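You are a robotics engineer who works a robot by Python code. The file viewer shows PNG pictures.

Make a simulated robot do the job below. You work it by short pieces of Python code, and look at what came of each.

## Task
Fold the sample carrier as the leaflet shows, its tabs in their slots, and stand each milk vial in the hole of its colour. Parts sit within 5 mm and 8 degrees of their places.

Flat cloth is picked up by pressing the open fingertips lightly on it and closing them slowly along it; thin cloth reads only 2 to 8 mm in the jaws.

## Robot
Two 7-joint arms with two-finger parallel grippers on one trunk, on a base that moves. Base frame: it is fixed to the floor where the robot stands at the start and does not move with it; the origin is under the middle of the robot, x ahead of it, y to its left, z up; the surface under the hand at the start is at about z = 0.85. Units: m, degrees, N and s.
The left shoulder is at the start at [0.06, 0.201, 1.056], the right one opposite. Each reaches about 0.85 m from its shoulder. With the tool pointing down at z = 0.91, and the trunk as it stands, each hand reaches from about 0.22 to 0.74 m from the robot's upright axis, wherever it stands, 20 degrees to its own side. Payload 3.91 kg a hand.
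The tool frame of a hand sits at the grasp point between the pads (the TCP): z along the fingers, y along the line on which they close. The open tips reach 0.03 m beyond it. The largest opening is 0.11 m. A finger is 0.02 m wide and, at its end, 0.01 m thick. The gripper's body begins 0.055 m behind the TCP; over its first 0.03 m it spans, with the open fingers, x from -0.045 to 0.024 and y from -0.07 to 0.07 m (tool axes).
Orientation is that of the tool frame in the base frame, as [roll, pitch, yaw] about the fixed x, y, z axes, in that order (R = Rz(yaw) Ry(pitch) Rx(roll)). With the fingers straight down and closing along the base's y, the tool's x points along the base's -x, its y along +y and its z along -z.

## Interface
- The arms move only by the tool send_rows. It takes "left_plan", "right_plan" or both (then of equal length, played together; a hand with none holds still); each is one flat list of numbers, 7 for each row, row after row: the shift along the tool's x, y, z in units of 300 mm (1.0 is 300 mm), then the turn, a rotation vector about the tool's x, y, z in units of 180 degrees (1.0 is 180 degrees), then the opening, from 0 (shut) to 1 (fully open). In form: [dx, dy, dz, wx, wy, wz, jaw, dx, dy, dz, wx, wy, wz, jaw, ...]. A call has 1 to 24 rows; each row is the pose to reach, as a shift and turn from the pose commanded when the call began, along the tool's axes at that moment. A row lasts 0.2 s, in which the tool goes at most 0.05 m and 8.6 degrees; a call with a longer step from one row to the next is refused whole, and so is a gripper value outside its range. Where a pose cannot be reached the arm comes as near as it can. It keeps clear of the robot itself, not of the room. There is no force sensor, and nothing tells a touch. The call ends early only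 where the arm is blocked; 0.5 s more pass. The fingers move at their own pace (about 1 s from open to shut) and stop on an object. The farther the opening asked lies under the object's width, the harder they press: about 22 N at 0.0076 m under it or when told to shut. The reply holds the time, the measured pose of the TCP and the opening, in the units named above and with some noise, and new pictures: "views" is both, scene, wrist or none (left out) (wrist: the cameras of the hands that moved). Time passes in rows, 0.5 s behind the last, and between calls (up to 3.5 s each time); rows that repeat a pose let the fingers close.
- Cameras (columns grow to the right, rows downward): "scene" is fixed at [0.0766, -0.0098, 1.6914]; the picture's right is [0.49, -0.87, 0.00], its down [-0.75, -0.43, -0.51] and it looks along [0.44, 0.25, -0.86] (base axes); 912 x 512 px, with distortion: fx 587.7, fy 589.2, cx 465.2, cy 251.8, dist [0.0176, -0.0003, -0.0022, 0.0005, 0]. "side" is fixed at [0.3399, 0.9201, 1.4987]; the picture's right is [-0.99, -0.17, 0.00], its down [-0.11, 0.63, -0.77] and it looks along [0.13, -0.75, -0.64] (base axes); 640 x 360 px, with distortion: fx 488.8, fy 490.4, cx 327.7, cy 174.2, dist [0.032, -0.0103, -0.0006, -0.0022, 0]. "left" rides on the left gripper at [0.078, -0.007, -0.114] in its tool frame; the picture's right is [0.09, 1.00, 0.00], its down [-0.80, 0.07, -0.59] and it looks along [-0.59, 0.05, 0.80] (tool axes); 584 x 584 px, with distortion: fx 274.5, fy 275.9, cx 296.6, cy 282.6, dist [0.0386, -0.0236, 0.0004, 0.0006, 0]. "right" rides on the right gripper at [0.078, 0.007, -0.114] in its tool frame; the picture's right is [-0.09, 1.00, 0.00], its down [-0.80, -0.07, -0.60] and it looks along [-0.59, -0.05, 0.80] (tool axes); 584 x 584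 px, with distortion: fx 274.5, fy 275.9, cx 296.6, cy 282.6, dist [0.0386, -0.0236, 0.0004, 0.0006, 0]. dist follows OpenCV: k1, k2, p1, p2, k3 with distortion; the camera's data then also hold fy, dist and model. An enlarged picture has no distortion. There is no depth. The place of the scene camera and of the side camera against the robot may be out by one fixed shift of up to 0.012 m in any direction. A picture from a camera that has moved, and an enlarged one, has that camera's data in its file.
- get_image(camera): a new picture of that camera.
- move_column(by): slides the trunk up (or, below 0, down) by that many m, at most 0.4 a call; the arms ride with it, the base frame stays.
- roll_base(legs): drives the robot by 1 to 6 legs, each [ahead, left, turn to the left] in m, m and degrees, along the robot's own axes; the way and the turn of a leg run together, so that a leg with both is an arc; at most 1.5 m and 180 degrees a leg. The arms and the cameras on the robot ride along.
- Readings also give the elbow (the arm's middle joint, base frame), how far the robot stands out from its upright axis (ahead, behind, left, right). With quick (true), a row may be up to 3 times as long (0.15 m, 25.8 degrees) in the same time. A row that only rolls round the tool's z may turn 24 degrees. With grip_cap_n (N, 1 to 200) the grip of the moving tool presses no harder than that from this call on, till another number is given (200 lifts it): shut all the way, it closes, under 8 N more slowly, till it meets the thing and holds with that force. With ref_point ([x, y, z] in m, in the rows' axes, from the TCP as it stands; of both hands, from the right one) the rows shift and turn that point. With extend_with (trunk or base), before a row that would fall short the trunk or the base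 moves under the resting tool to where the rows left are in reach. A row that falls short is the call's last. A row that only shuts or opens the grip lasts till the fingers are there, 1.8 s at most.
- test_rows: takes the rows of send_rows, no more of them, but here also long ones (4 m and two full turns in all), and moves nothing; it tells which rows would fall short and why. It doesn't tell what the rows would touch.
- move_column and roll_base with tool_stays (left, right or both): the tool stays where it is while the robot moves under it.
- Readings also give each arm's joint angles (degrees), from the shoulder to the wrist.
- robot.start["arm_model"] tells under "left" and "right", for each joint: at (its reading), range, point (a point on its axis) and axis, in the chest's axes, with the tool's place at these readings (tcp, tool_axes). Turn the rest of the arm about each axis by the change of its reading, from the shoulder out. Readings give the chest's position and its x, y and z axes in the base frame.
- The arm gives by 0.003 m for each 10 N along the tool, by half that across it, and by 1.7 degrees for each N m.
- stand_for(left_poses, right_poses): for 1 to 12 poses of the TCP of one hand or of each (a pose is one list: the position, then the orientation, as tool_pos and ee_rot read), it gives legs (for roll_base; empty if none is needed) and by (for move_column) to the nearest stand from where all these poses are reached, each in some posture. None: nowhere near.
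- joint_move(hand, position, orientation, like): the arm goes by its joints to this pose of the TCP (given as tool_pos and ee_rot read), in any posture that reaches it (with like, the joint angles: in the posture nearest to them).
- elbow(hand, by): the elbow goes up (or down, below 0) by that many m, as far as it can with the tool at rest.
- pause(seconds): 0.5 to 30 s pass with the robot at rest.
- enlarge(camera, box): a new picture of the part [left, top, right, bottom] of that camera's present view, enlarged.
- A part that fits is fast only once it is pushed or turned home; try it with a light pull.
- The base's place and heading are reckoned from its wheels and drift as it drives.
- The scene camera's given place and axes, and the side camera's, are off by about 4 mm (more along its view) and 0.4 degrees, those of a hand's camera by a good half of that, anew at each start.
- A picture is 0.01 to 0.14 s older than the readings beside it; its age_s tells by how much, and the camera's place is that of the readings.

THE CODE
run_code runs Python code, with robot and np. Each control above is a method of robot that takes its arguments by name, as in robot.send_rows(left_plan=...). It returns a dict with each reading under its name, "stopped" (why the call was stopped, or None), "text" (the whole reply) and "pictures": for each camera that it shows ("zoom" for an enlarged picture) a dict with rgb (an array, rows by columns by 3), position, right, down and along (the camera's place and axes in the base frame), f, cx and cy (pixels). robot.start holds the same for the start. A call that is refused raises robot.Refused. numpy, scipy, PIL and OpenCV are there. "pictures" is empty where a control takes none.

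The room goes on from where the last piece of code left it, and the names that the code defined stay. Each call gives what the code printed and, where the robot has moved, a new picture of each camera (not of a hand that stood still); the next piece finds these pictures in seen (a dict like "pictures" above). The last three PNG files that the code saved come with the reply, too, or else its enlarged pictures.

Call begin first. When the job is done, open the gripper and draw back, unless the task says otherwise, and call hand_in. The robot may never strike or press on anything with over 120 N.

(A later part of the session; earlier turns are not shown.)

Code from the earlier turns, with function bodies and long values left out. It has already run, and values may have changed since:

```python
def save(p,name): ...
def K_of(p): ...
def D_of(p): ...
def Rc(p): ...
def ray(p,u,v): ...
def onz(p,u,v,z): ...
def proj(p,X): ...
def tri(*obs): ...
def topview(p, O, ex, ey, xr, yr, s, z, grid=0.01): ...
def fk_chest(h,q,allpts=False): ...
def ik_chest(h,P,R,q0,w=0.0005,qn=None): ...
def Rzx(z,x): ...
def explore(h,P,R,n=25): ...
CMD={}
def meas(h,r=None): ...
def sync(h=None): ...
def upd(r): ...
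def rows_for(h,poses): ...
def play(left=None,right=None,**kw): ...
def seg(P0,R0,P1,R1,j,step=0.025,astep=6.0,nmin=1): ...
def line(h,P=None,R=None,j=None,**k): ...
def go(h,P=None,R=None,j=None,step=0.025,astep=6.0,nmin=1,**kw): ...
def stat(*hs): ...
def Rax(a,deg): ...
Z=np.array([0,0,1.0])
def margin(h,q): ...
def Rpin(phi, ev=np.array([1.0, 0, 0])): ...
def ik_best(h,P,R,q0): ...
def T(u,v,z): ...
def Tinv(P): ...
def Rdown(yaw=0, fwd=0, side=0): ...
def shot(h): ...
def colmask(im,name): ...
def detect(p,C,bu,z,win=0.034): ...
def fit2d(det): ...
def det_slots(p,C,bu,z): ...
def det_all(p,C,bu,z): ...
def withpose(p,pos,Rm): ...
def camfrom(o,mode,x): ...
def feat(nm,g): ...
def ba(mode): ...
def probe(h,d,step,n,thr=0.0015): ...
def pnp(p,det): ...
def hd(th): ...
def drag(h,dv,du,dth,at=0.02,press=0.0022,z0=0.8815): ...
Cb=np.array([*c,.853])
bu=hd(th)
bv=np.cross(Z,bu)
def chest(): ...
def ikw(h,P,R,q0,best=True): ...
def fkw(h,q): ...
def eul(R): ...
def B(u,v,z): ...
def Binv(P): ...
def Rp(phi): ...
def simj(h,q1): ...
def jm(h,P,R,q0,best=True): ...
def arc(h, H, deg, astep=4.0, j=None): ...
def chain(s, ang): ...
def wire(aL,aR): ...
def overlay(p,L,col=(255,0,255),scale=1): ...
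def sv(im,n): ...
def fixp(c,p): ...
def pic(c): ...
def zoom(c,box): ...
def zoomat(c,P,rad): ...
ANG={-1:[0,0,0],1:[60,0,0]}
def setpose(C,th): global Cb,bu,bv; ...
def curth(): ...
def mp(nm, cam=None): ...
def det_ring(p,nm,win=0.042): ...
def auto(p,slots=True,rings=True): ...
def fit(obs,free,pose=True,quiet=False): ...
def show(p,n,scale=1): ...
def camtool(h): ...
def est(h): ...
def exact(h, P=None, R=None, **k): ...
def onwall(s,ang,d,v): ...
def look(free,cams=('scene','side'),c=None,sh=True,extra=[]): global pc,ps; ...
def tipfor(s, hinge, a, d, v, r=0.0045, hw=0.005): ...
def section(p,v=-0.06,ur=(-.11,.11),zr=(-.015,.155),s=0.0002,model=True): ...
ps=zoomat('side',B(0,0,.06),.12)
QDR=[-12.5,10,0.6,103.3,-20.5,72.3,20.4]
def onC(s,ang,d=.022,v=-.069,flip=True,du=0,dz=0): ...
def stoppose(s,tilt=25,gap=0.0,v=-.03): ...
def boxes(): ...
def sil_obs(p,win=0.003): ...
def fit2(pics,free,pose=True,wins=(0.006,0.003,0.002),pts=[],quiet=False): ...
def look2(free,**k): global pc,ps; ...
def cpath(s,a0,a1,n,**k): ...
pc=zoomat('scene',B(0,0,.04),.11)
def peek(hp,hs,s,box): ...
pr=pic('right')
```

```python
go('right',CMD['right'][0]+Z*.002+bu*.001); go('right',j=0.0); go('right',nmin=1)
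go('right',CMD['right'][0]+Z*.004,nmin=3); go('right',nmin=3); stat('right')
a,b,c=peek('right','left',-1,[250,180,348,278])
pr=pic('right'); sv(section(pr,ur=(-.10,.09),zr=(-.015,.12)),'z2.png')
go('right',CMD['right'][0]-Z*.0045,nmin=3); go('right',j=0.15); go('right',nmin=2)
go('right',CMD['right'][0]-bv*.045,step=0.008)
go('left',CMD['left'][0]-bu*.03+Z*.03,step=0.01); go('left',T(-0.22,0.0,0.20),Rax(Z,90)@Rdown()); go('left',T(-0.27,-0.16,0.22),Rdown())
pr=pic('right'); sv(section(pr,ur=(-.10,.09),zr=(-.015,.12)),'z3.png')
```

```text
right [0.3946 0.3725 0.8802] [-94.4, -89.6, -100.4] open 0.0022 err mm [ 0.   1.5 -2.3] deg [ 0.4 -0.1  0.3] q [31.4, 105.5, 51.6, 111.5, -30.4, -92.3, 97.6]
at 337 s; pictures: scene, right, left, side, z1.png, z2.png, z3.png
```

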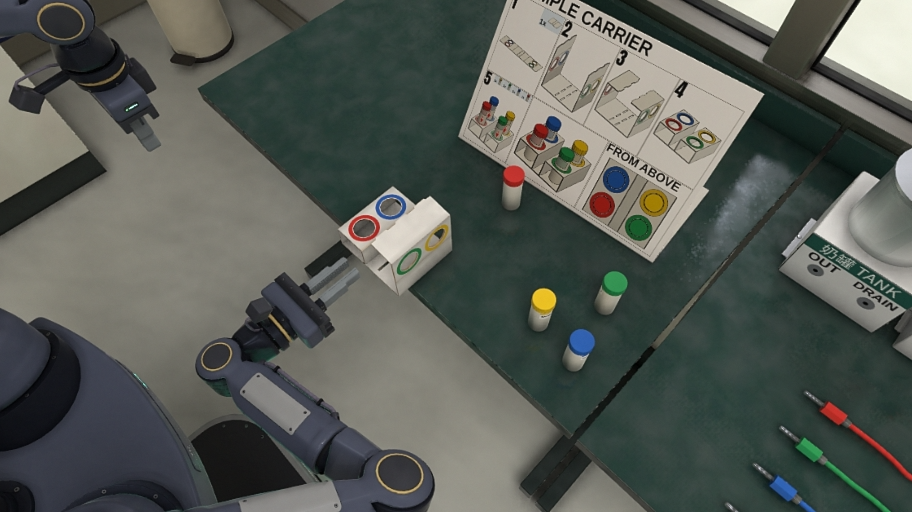

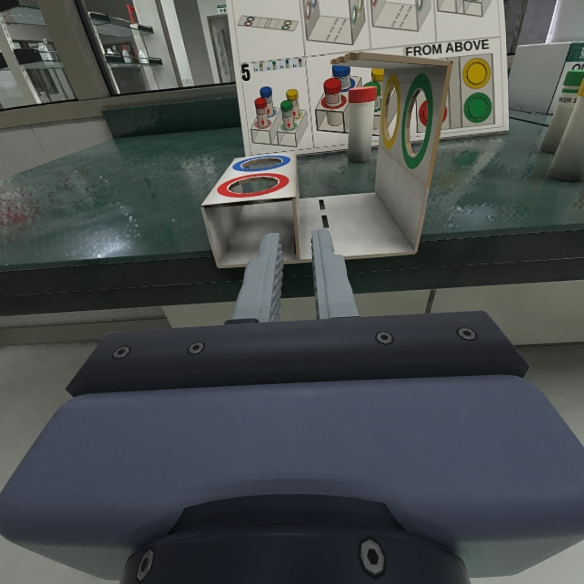

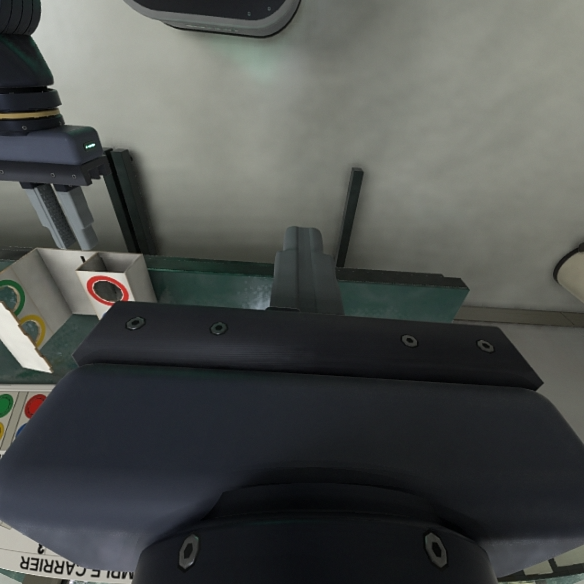

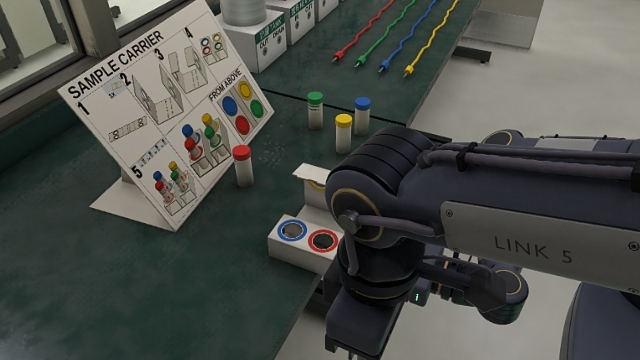

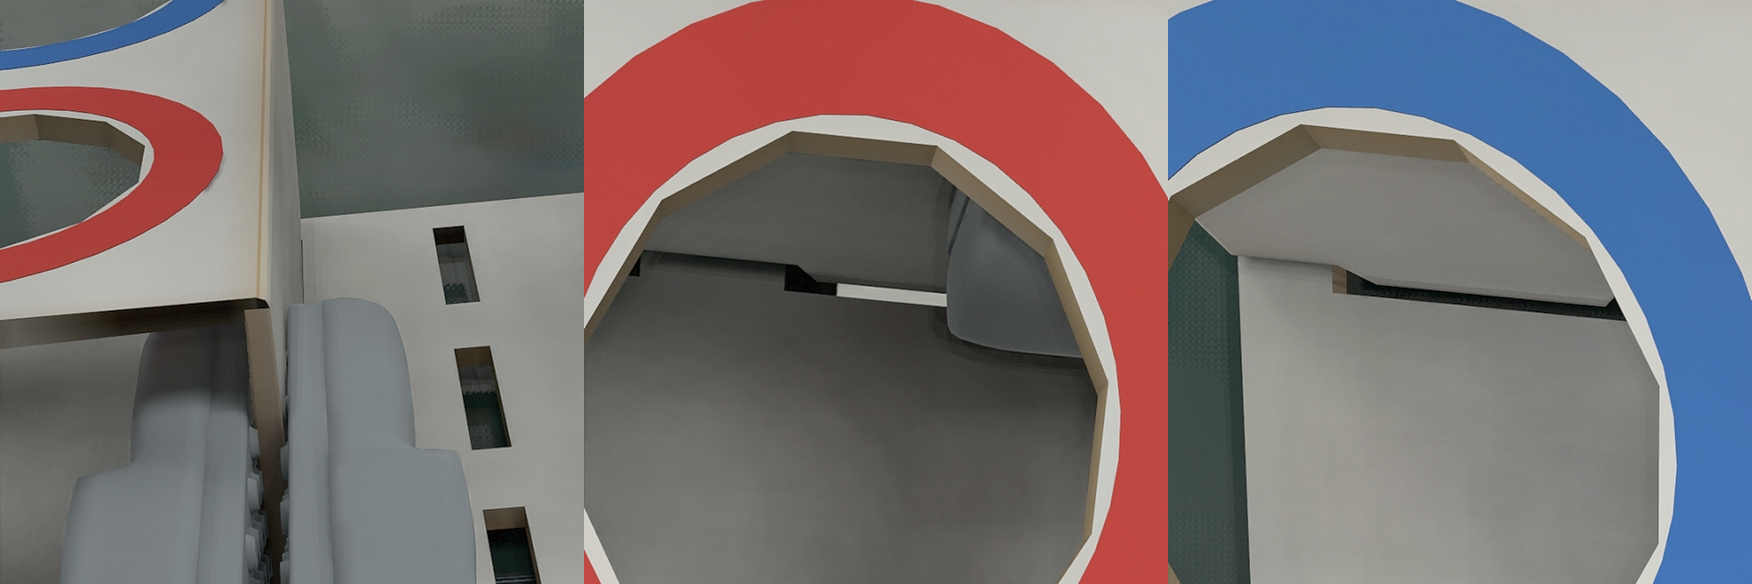

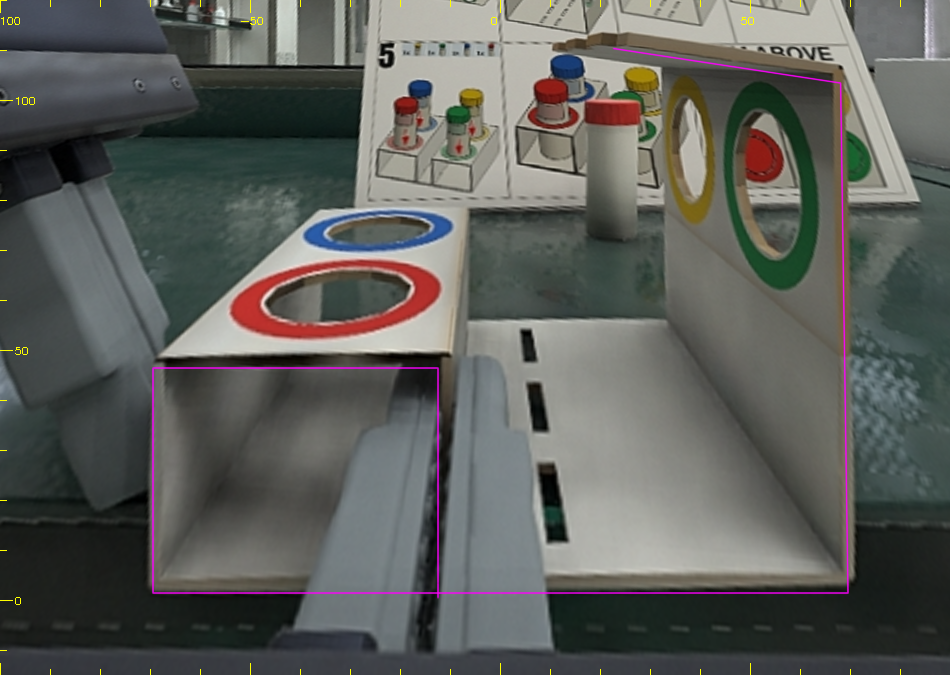

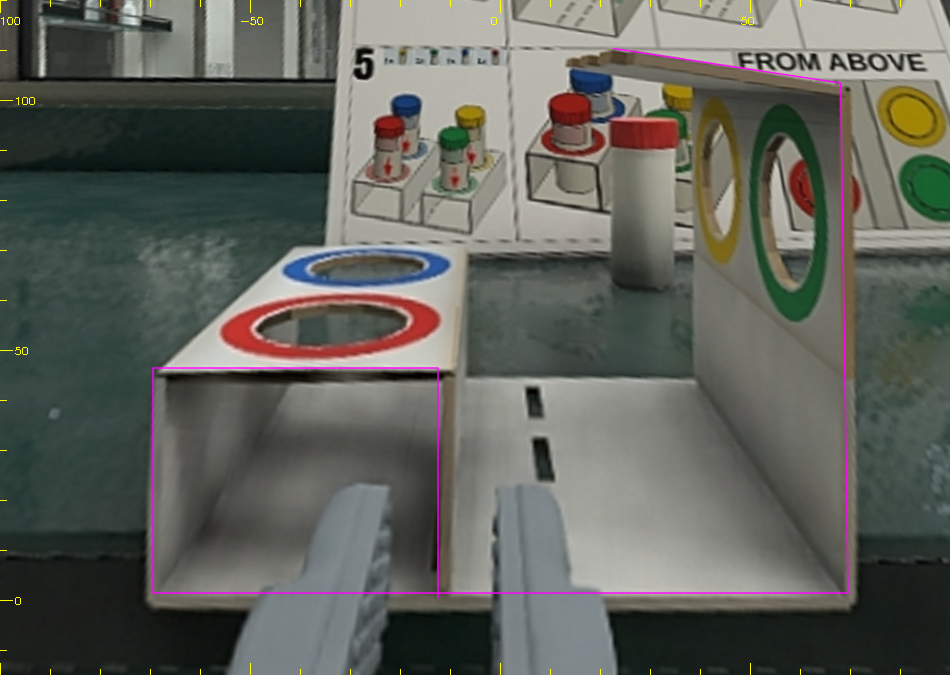

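```python
ANG[-1]=[91.5,88.5,91]
go('right',B(.069,-.112,.06),Rp(90),j=0.25,step=0.02)
look2([(1,0),(1,2),(-1,0),(-1,1)]); ANG[-1][2]=270-ANG[-1][0]-ANG[-1][1]
c=chain(1,ANG[1])[0][1:3].mean(0)
exact('right',B(c[0],-.105,.0765),Rp(ANG[1][0]),step=0.01); go('right',B(c[0],-.062,.0765),step=0.01); go('right',j=0.0); go('right',nmin=1); stat('right')
C1=T(-0.060,0.037,0.003); Rr=Rax(Z,-105.25-np.degrees(curth())); P,R=CMD['right']
go('right',C1+Rr@(P-Cb)+Z*.0005,Rr@R,step=0.006); setpose(C1,np.radians(-105.25)); go('right',CMD['right'][0]-Z*.0005); stat('right')
go('right',j=0.25); go('right',nmin=2); go('right',CMD['right'][0]-bv*.048,step=0.012); 
go('right',T(.16,-.098,.10),Rp(135),j=0.0,astep=8); go('right',T(.24,-.103,.15),Rp(180),astep=8); stat('right')
look2([(1,0),(1,2),(-1,0),(-1,1)]); ANG[-1][2]=270-ANG[-1][0]-ANG[-1][1]; show(pc,'z2.png'); show(ps,'z3.png',1.5)
```

```text
pose [ 7.1 37.9] 0.48 ANG {-1: [92.1, 87.9, 91.0], 1: [90.6, 0.0, 80.6]} n 162 ['red', 'blue', 'green', 'yellow', 'red', 'blue'] med res 0.15
right offset taken out [ 1.  -2.4 -5.2]
right [0.3826 0.2956 0.9295] [81.9, -89.1, 83.5] open 0.0028 err mm [0.  1.8 3. ] deg [-0.3 -0.1  0.2] q [41.3, 92.1, 54.7, 121.4, -24.2, -86.0, 97.5]
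right [0.3992 0.3627 0.9309] [82.9, -89.2, 81.9] open 0.0027 err mm [0.2 3.3 4.4] deg [-0.2 -0.1  0.1] q [29.6, 99.3, 56.8, 115.6, -23.1, -93.6, 93.8]
right [0.2634 0.1626 1.0025] [89.7, 0.1, 74.9] open 0.0 err mm [0.5 5.9 2.5] deg [-0.2 -0.3  0.2] q [48.3, 40.9, 29.7, 142.5, -24.5, -81.8, 52.9]
pose [-64.6  36.4] -0.11 ANG {-1: [91.7, 87.7, 90.0], 1: [90.6, 0.0, 80.6]} n 189 ['red', 'blue', 'green', 'yellow', 'red', 'blue'] med res 0.17
at 351 s; pictures: scene, right, side, z2.png, z3.png
```

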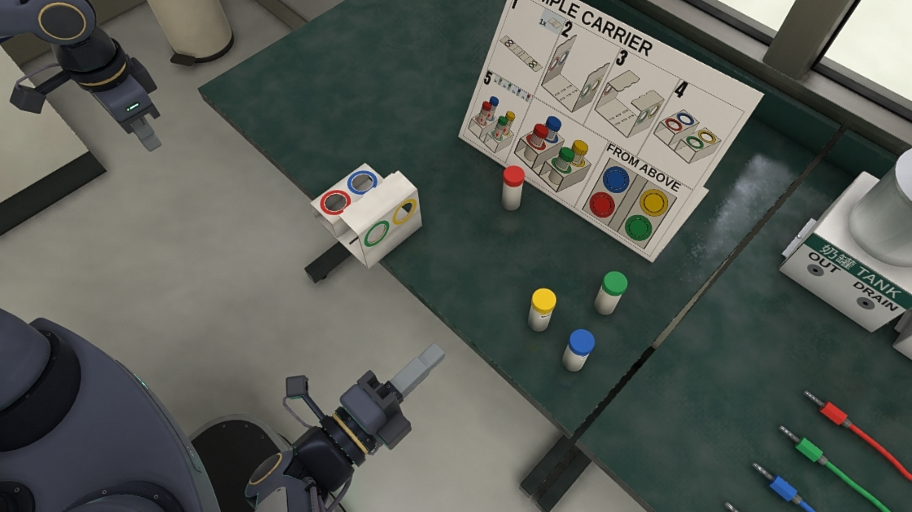

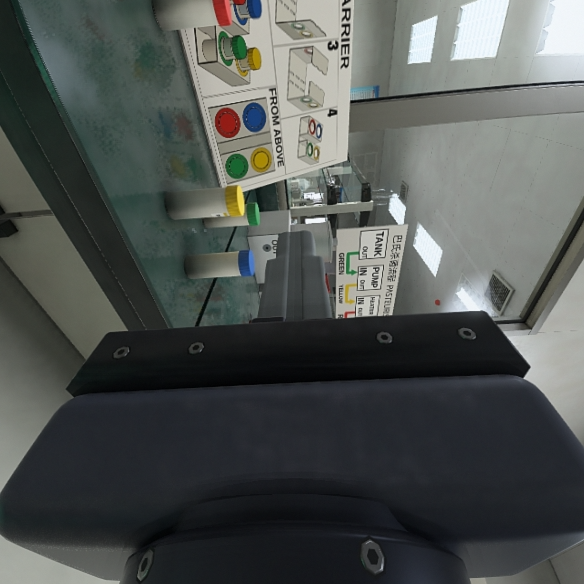

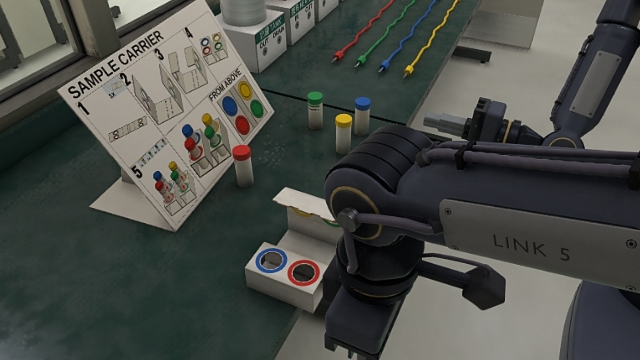

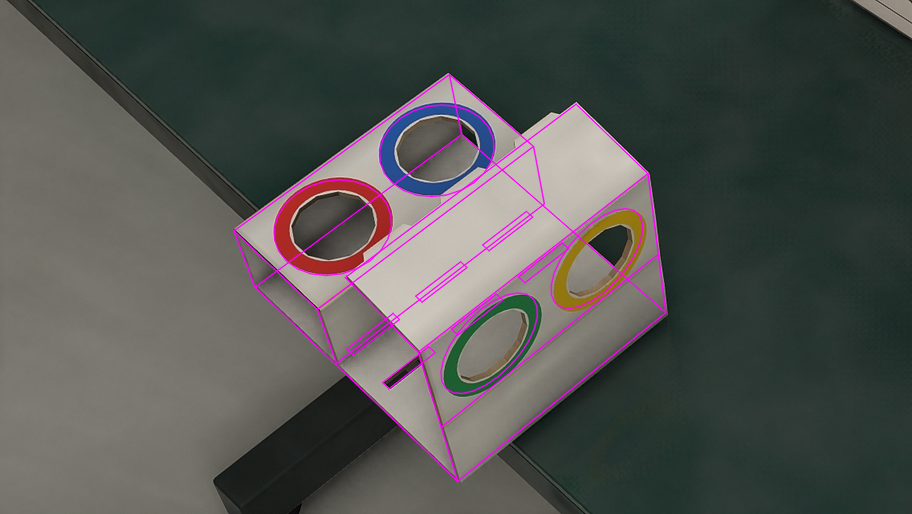

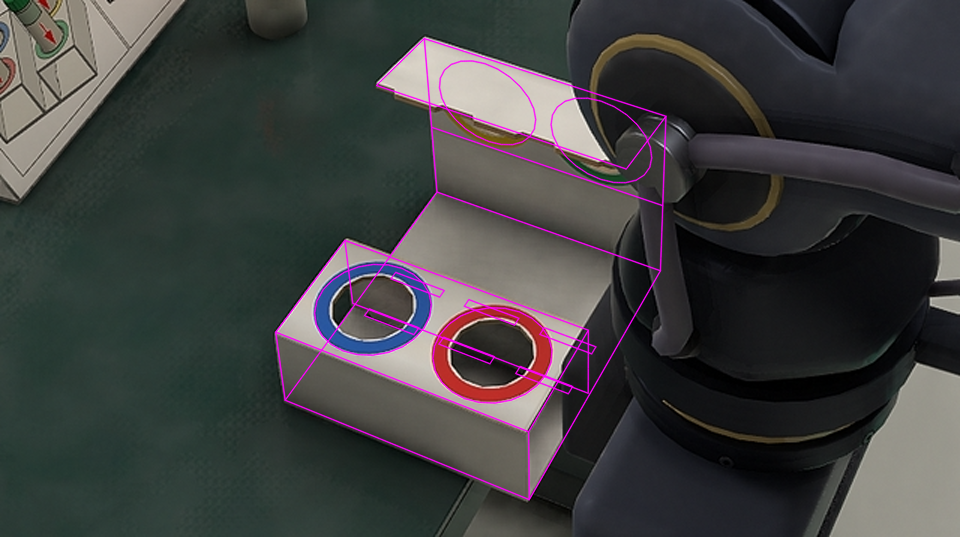

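```python
jm('right',T(0.24,-0.16,0.22),Rdown(),QDR,False)
go('left',T(-0.29,-0.16,0.22),Rdown())
jm('left',T(-.28,-.103,.15),Rp(0),[8,42.5,-9.3,143.4,-13,-96.4,75.2],False)
go('right',T(0.33,-0.14,0.22),Rdown())
P,R=onC(1,ANG[1],v=-.105,d=.022); print(Binv(P),np.round(R[:,0]@bu,2),np.round(R[:,0]@Z,2))
print(robot.test_rows(left_plan=rows_for('left',[(B(-.1,-.125,.12),Rp(-5),.25),(P,R,.25),(onC(1,ANG[1])[0],R,.25)]+[(*onC(1,[90,a,90]),0) for a in (20,45,70,90)]))['text'])
go('left',B(-.1,-.125,.12),Rp(-5),j=0.22); go('left',P,R,step=0.02); go('left',nmin=3); exact('left'); stat('left')
look2([(1,0),(1,2)]); save(zoom('left',[200,130,400,330]),'z1.png')
```

```text
wanted [ -6.   9.  -4. 103. -21.  70.  10.]
right [0.2093 0.1713 1.0705] [179.6, -0.2, 165.0] open 0.0 err mm [ 1.4 -0.4  0.5] deg [0.4 0.1 0.2] q [-4.1, 8.8, -1.8, 102.7, -20.7, 70.7, 9.2]
wanted [ 10.  37. -13. 142. -20. -91.  77.]
left [0.4    0.6582 1.0011] [-90.4, -0.1, -105.4] open 0.0 err mm [ 0.3 -0.2  1.1] deg [ 0.   0.4 -0. ] q [11.8, 36.6, -10.3, 142.9, -19.8, -90.9, 76.0]
[ 0.0468 -0.105   0.1069] 0.99 -0.15
every row is in reach
left offset taken out [ 0.3 -0.8  0. ]
left [0.3633 0.3971 0.9551] [-90.2, 8.8, -105.4] open 0.0241 err mm [-0.5  0.4 -1.8] deg [-0.   0.2 -0. ] q [-18.5, 67.6, 16.2, 120.7, 24.6, -103.0, 50.7]
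pose [-64.5  36.4] -0.13 ANG {-1: [91.7, 87.7, 90.5], 1: [90.7, 0.0, 80.5]} n 188 ['red', 'blue', 'green', 'yellow', 'red', 'blue'] med res 0.17
at 367 s; pictures: scene, right, left, side, z1.png
```

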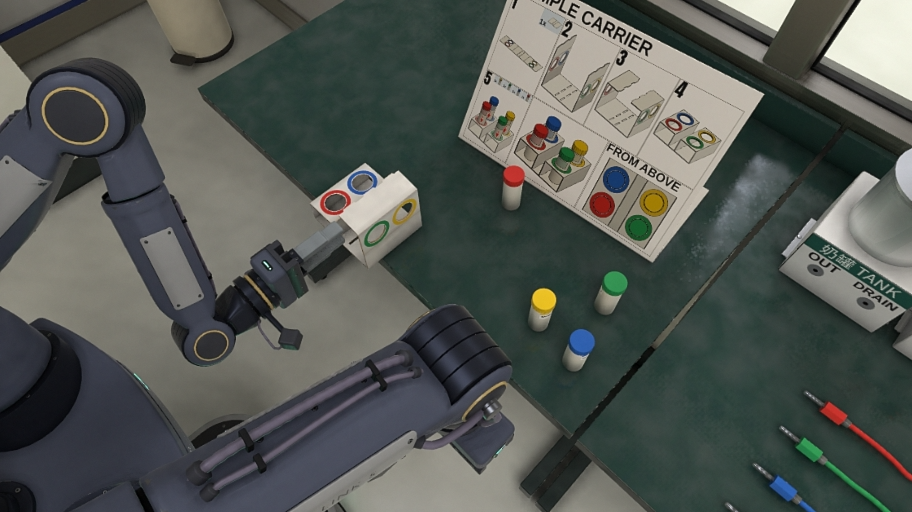

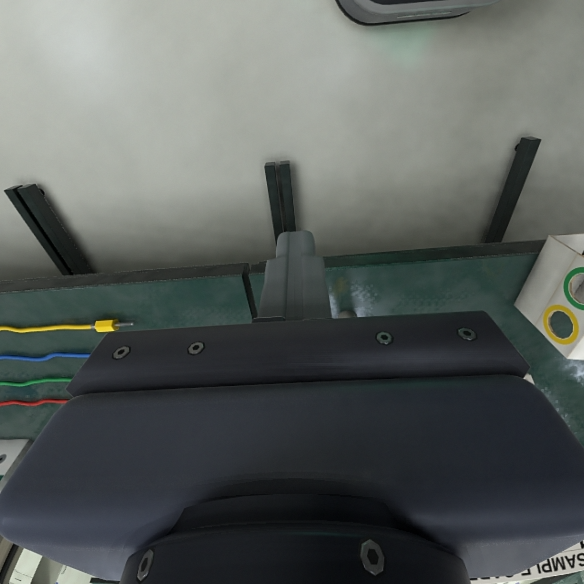

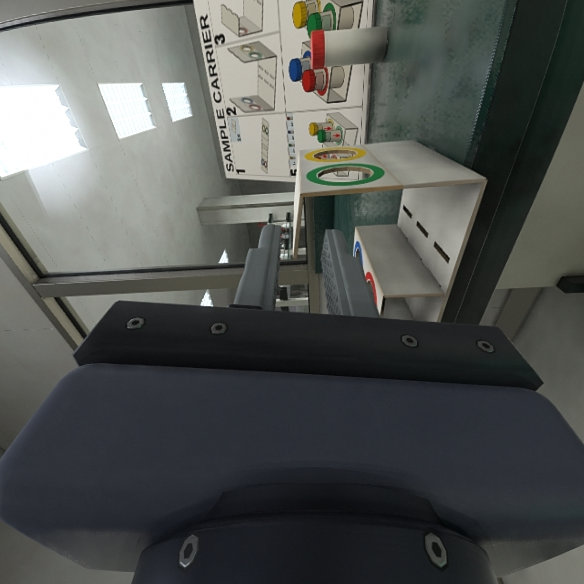

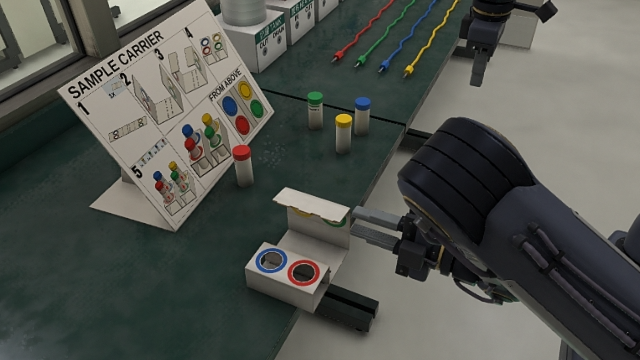

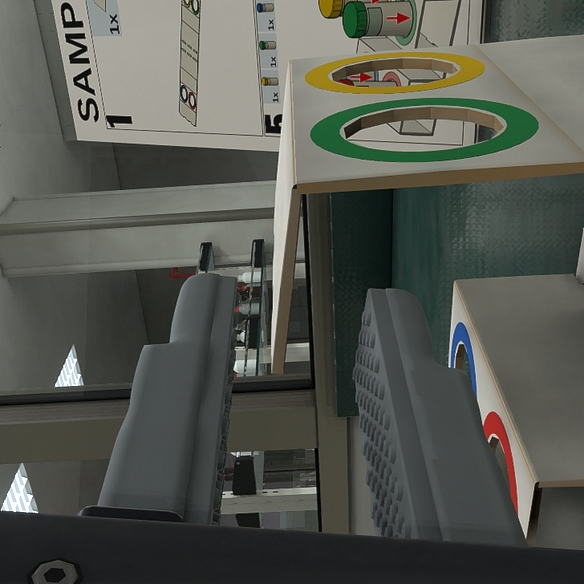

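```python
P,R=CMD['left']; CMD['left']=(P-Z*.0015,R)
P,R=onC(1,ANG[1],v=-.070); go('left',P,R,step=0.008); go('left',j=0.0); go('left',nmin=1); stat('left')
look2([(1,0),(1,2)])
go('right',T(0.20,-0.02,0.22),Rax(Z,-90)@Rdown()); stat('right')
P,R=stoppose(1,gap=0.02); go('right',P+Z*.11+bu*.04,R); go('right',P+Z*.012,R,step=0.015); go('right',nmin=3); exact('right')
P,R=stoppose(1,gap=0.004); go('right',P,R,step=0.005); stat('right')
P,R=stoppose(1,gap=0.0005); go('right',P,R,step=0.002)
a0=list(ANG[1])
play(left=cpath(1,a0,[90,20,92],8,v=-.070)+cpath(1,[90,20,92],[90,35,100],6,v=-.070)+cpath(1,[90,35,100],[90,45,100],3,v=-.070)); stat()
ANG[1]=[90,45,100]
pl=pic('left'); sv(section(pl,ur=(-.09,.13)),'z2.png'); ps=zoomat('side',B(0,0,.04),.11); show(ps,'z1.png',1.5)
```

```text
left [0.3976 0.3887 0.9579] [-90.1, 8.9, -105.4] open 0.0019 err mm [-0.1  1.1  1. ] deg [ 0.1  0.1 -0. ] q [-17.0, 66.3, 14.8, 115.7, 22.6, -96.5, 49.1]
pose [-64.5  36.4] -0.09 ANG {-1: [91.7, 87.7, 90.5], 1: [90.7, 0.0, 80.9]} n 186 ['red', 'blue', 'green', 'yellow', 'red', 'blue'] med res 0.17
right [0.356  0.1735 1.0704] [-179.8, 0.2, 75.0] open 0.0 err mm [ 2.5 -0.   0.4] deg [-0.1  0.2  0.2] q [-16.8, 33.3, -16.5, 72.0, -11.6, 77.0, 95.1]
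right offset taken out [ 0.6 -2.4 -2.1]
right [0.4233 0.3313 0.8876] [-180.0, -25.6, 74.8] open 0.0 err mm [0.2 2.2 3.9] deg [ 0.6 -0.2  0.1] q [-9.6, 54.8, -4.2, 77.1, 11.9, 48.0, 89.0]
left [0.4075 0.4187 0.9209] [-89.7, -54.9, -105.3] open 0.0019 err mm [1.9 2.3 2.1] deg [ 0.1 -0.2  0.3] q [2.9, 75.9, 27.3, 116.2, 3.9, -102.9, 99.4]
right [0.4234 0.3361 0.8856] [180.0, -25.5, 74.8] open 0.0 err mm [-0.6  3.7  1.9] deg [ 0.5 -0.1  0.1] q [-10.0, 55.0, -4.2, 76.9, 11.9, 48.1, 89.4]
at 384 s; pictures: scene, right, left, side, z2.png, z1.png
```

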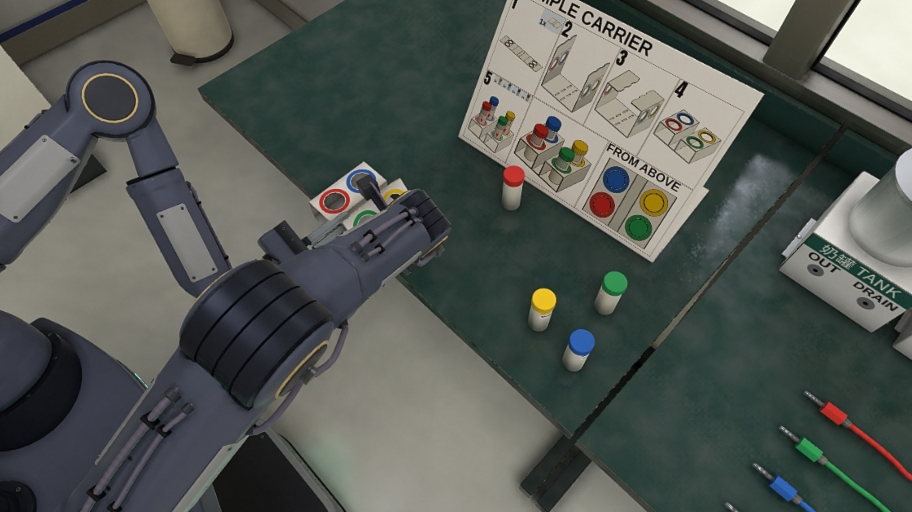

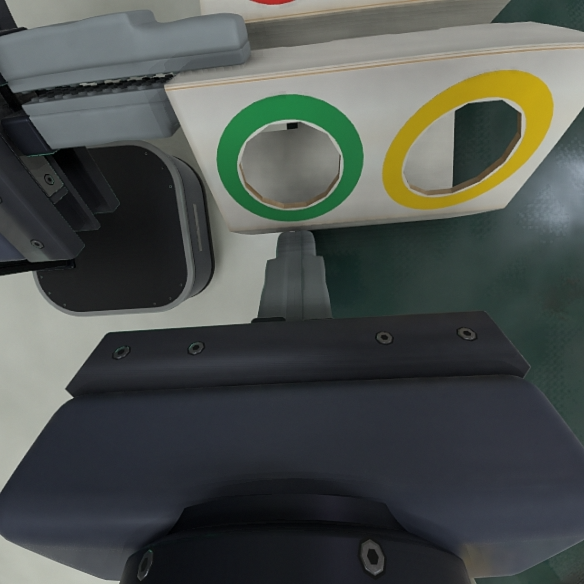

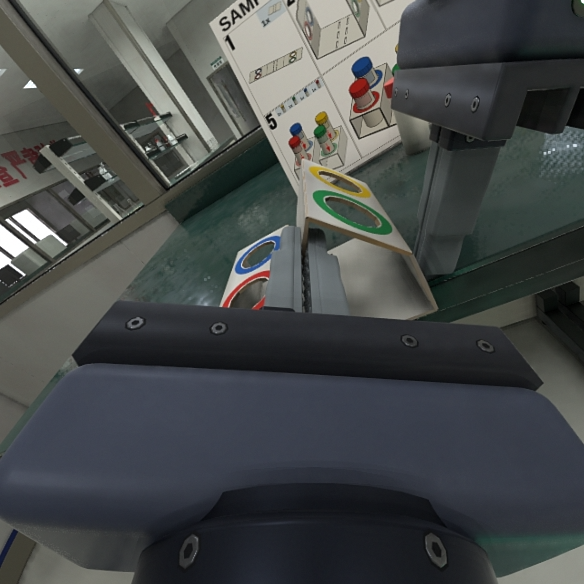

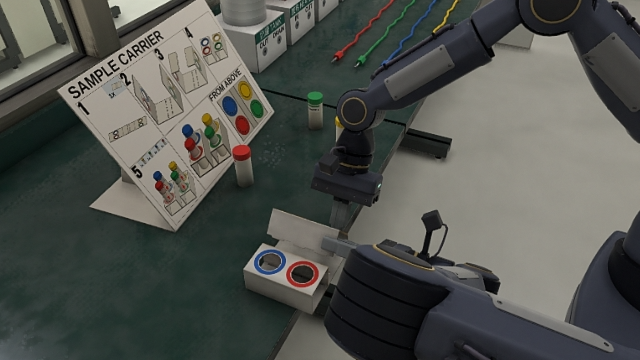

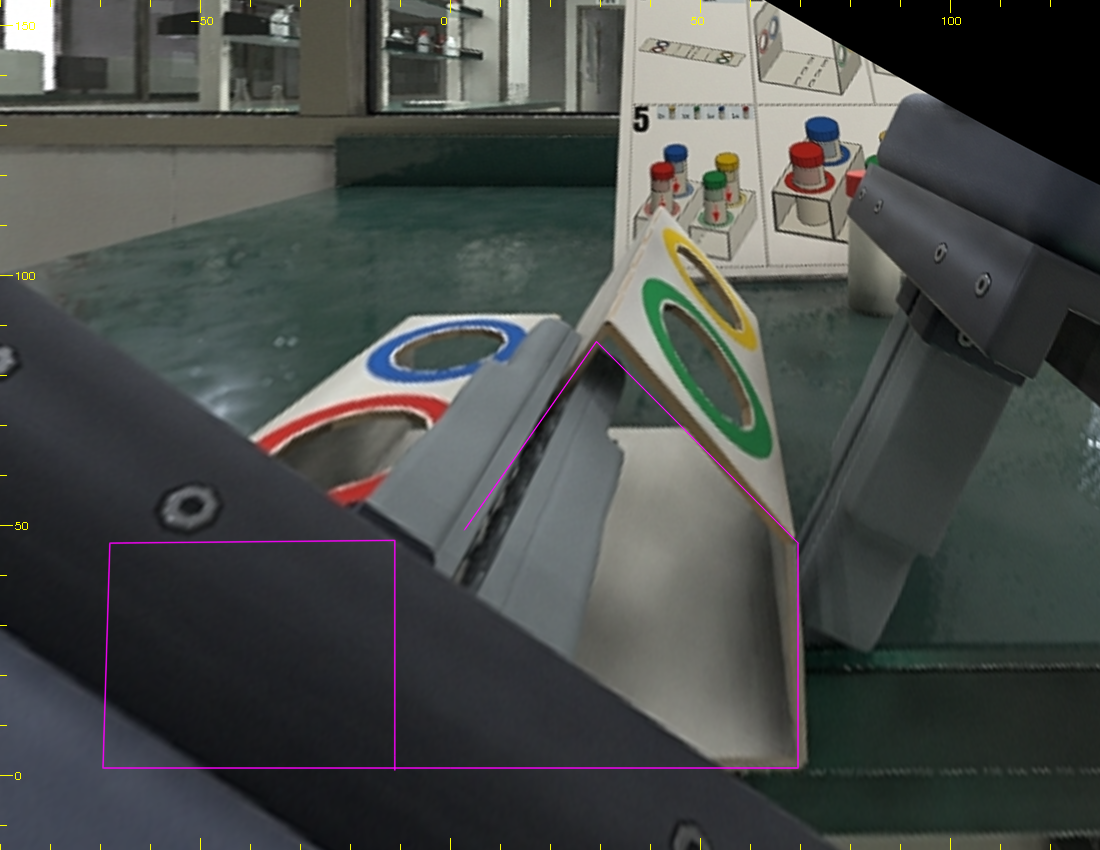

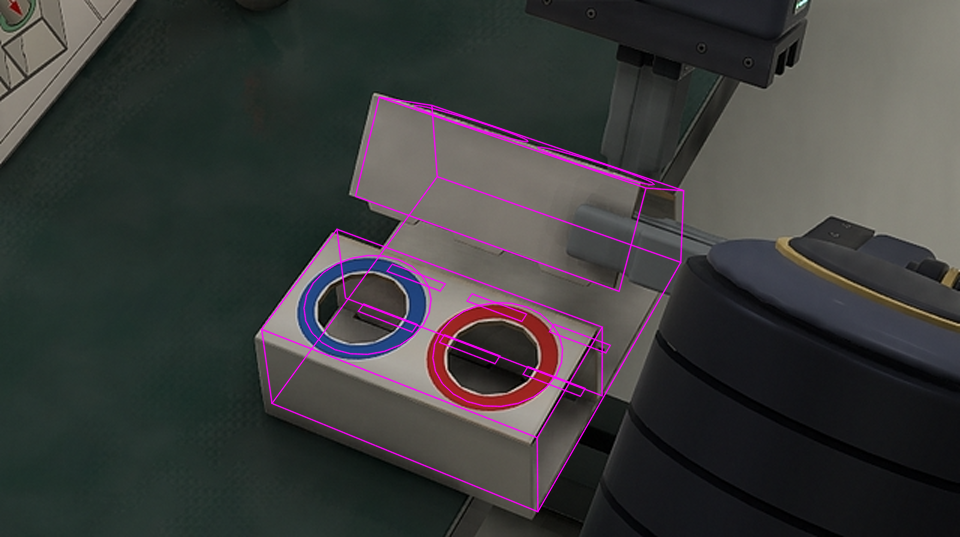

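```python
pc=zoomat('scene',B(0,0,.04),.11); fit2([ps],[(1,0),(1,1),(1,2)]); print(Binv(est('left')[0])*1000, Binv(CMD['left'][0])*1000, Binv(onC(1,ANG[1],v=-.07)[0])*1000)
fit(auto(ps,slots=False)+auto(pc,slots=False),[]); show(ps,'z1.png',1.5); show(pc,'z2.png')
```

```text
pose [-67.9  37.1] 0.19 ANG {-1: [91.7, 87.7, 90.5], 1: [91.7, 39.6, 103.1]} n 110 ['red', 'blue'] med res 0.15
[ 17.1447 -70.2268  71.4758] [ 19.5817 -70.7827  68.7837] [ 17.7266 -70.      71.4091]
pose [-67.8  37.4] 0.53 ANG {-1: [91.7, 87.7, 90.5], 1: [91.7, 39.6, 103.1]}
res [('red', 0.3), ('blue', 0.2), ('red', 0.3)]
at 384 s; pictures: z1.png, z2.png
```

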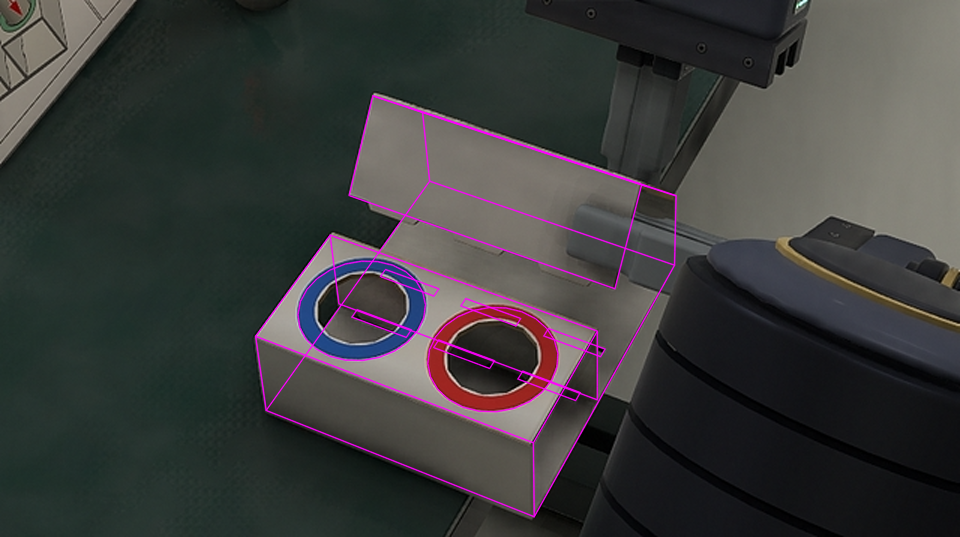

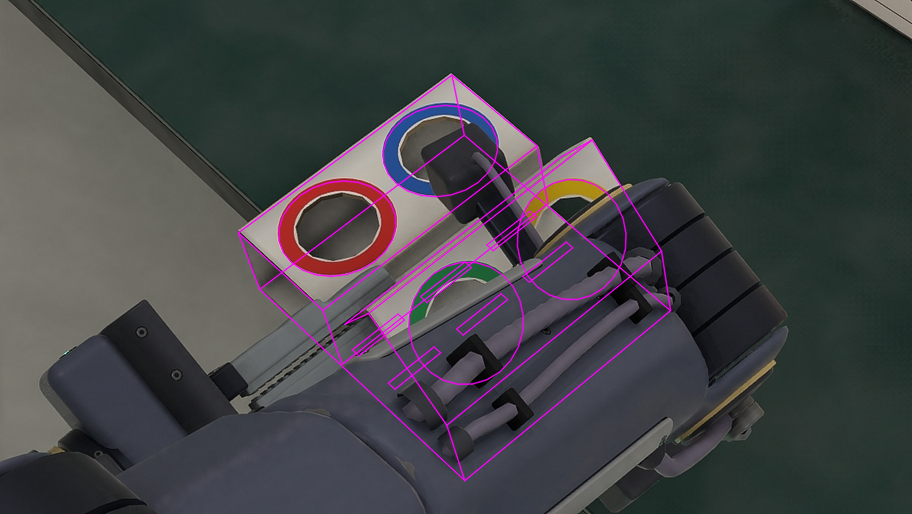

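```python
setpose(T(-.0679,.0371,.003),np.radians(-105.25-.09))
CMD['left']=(B(.0175,-.0703,.0712),CMD['left'][1])
pth=cpath(1,[91,42,102],[90,58,102],5,v=-.0703)
play(left=pth); ANG[1]=[90,58,102]; ps=zoomat('side',B(0,-.03,.04),.06); show(ps,'z3.png',1.5)
pth=cpath(1,[90,58,102],[90,73,102],5,v=-.0703)
pth+=seg(pth[-1][0],pth[-1][1],B(.0123,-.0703,.035),Rp(90),0.0,step=0.003,astep=3)
play(left=pth); go('left',nmin=2); stat(); print(Binv(est('left')[0])*1000)
ANG[1]=[90.5,79,100.5]
pl=pic('left'); sv(section(pl,ur=(-.09,.10),zr=(-.015,.10)),'z2.png')
a,b,c=peek('left','right',1,[253,178,351,276])
```

```text
left [0.4082 0.4244 0.8835] [-23.2, -89.7, -172.0] open 0.0019 err mm [ 0.2  0.7 -1.5] deg [ 0.  -0.3  0.1] q [12.6, 85.1, 32.1, 113.5, -8.5, -102.9, 125.6]
right [0.4237 0.3343 0.8857] [-180.0, -25.3, 74.8] open 0.0 err mm [-0.3  1.9  2. ] deg [ 0.3 -0.1  0.1] q [-10.1, 54.7, -4.4, 76.9, 11.8, 48.3, 89.5]
[ 11.5613 -70.0644  34.0171]
at 387 s; pictures: scene, left, side, z3.png, z2.png, z1.png
```

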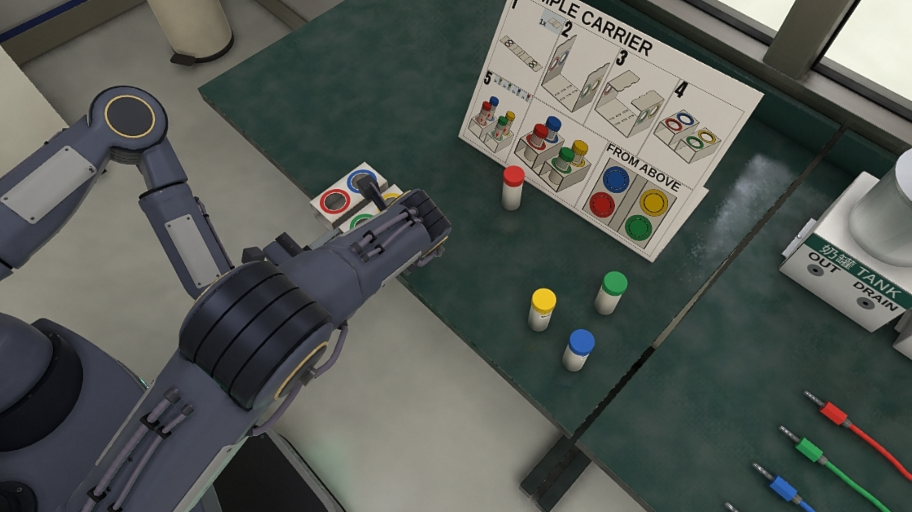

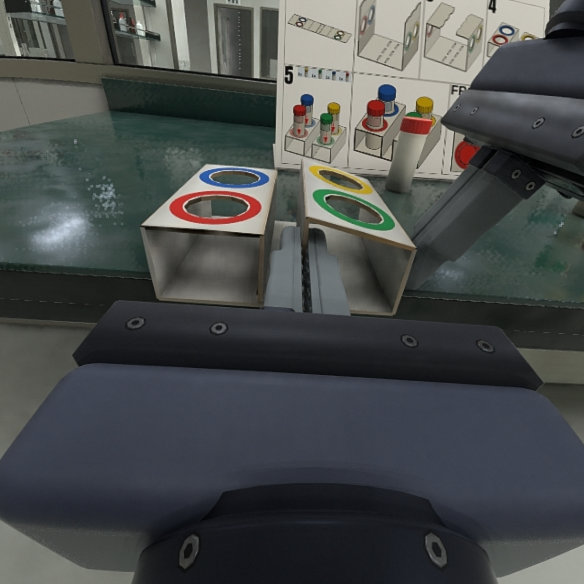

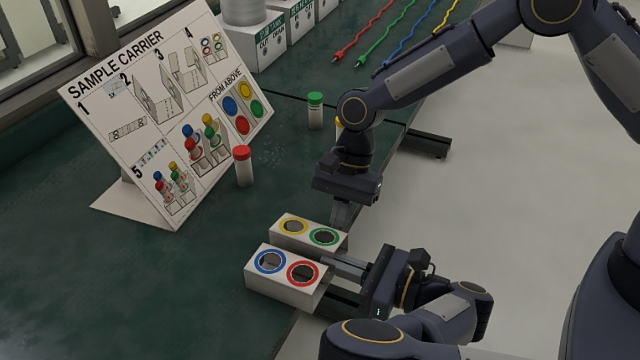

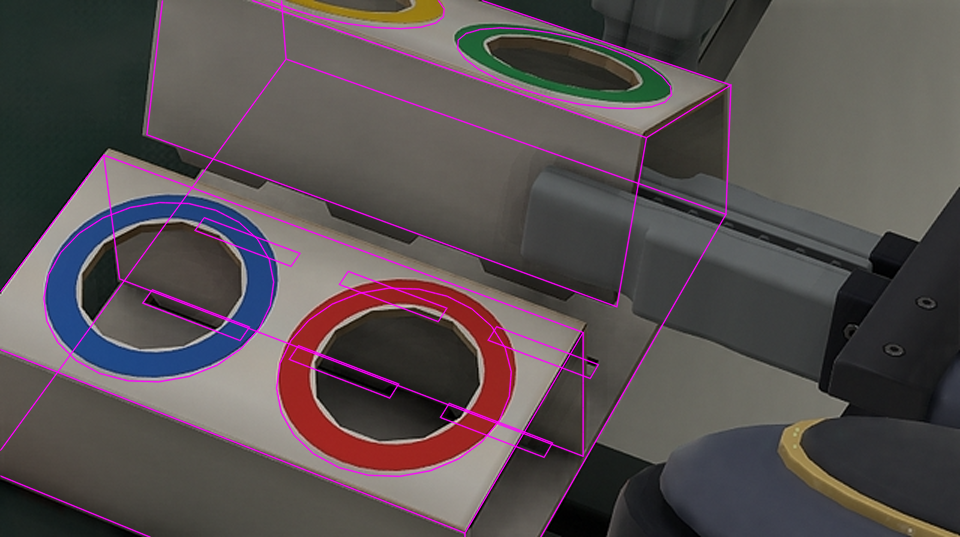

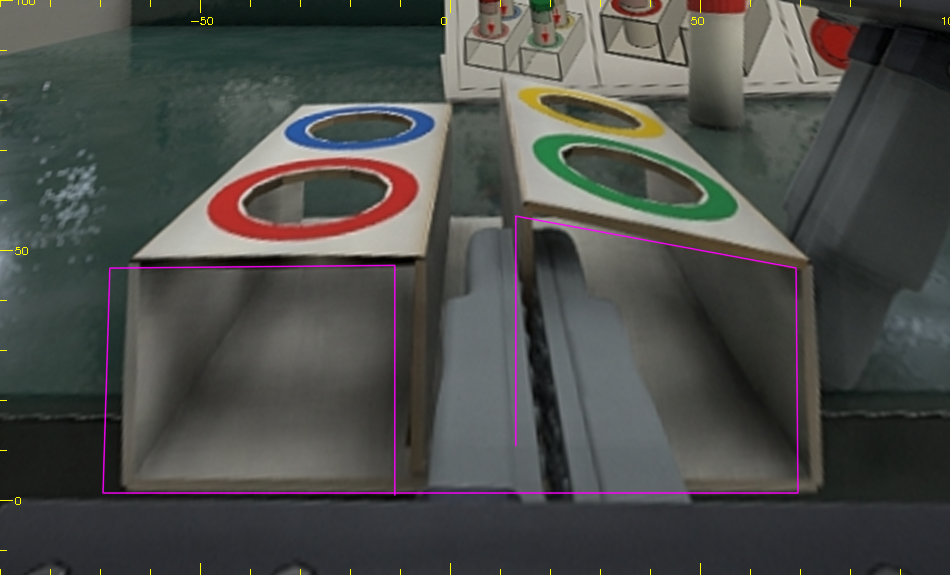

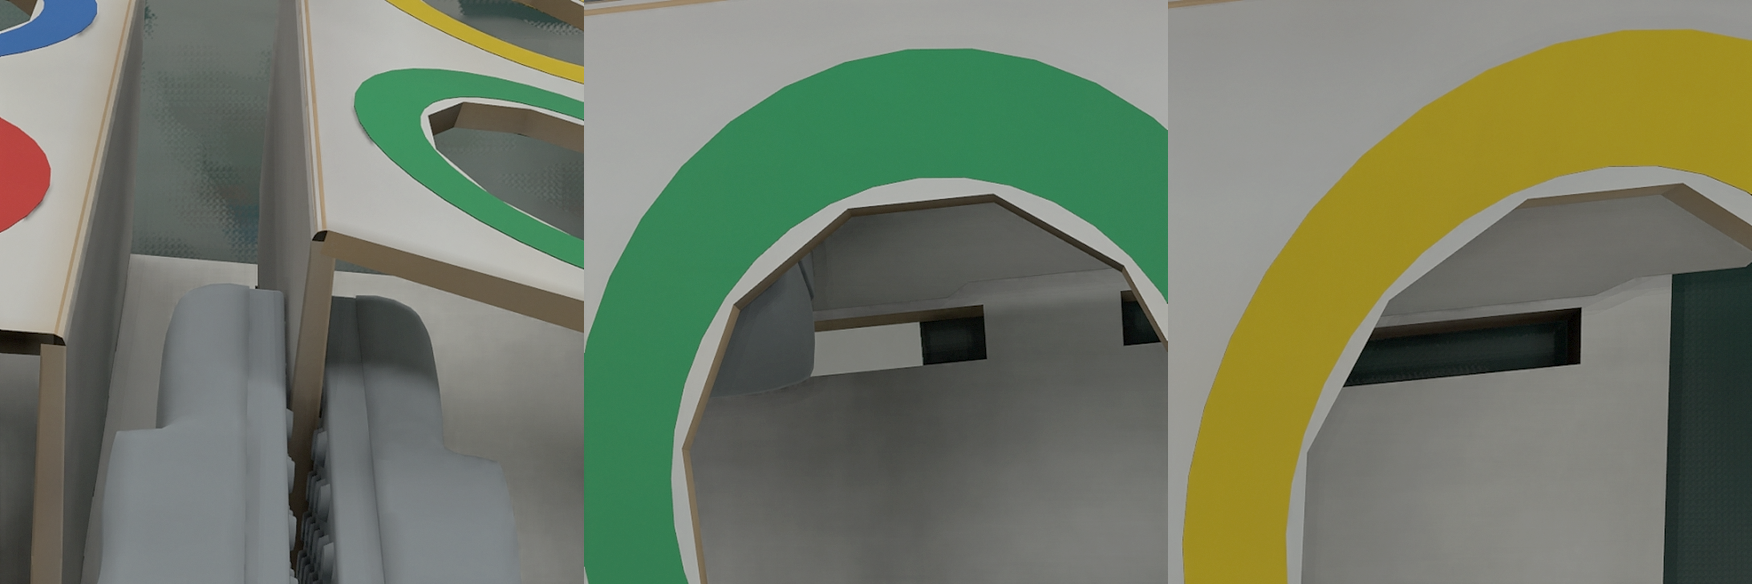

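```python
go('left',CMD['left'][0]+bu*.0012-Z*.0055,nmin=3); go('left',nmin=1); stat('left'); print(Binv(est('left')[0])*1000)
ANG[1]=[90,85,95]
pl=pic('left'); sv(section(pl,ur=(-.09,.10),zr=(-.015,.10)),'z2.png')
a,b,c=peek('left','right',1,[253,178,351,276])
```

```text
left [0.4065 0.4219 0.8796] [-18.3, -89.7, -176.8] open 0.0019 err mm [-1.2 -0.6  0.1] deg [ 0.  -0.3  0.2] q [12.5, 86.0, 31.8, 112.9, -8.9, -103.2, 125.8]
[ 13.2869 -71.6229  29.9891]
at 389 s; pictures: scene, left, side, z2.png, z1.png
```

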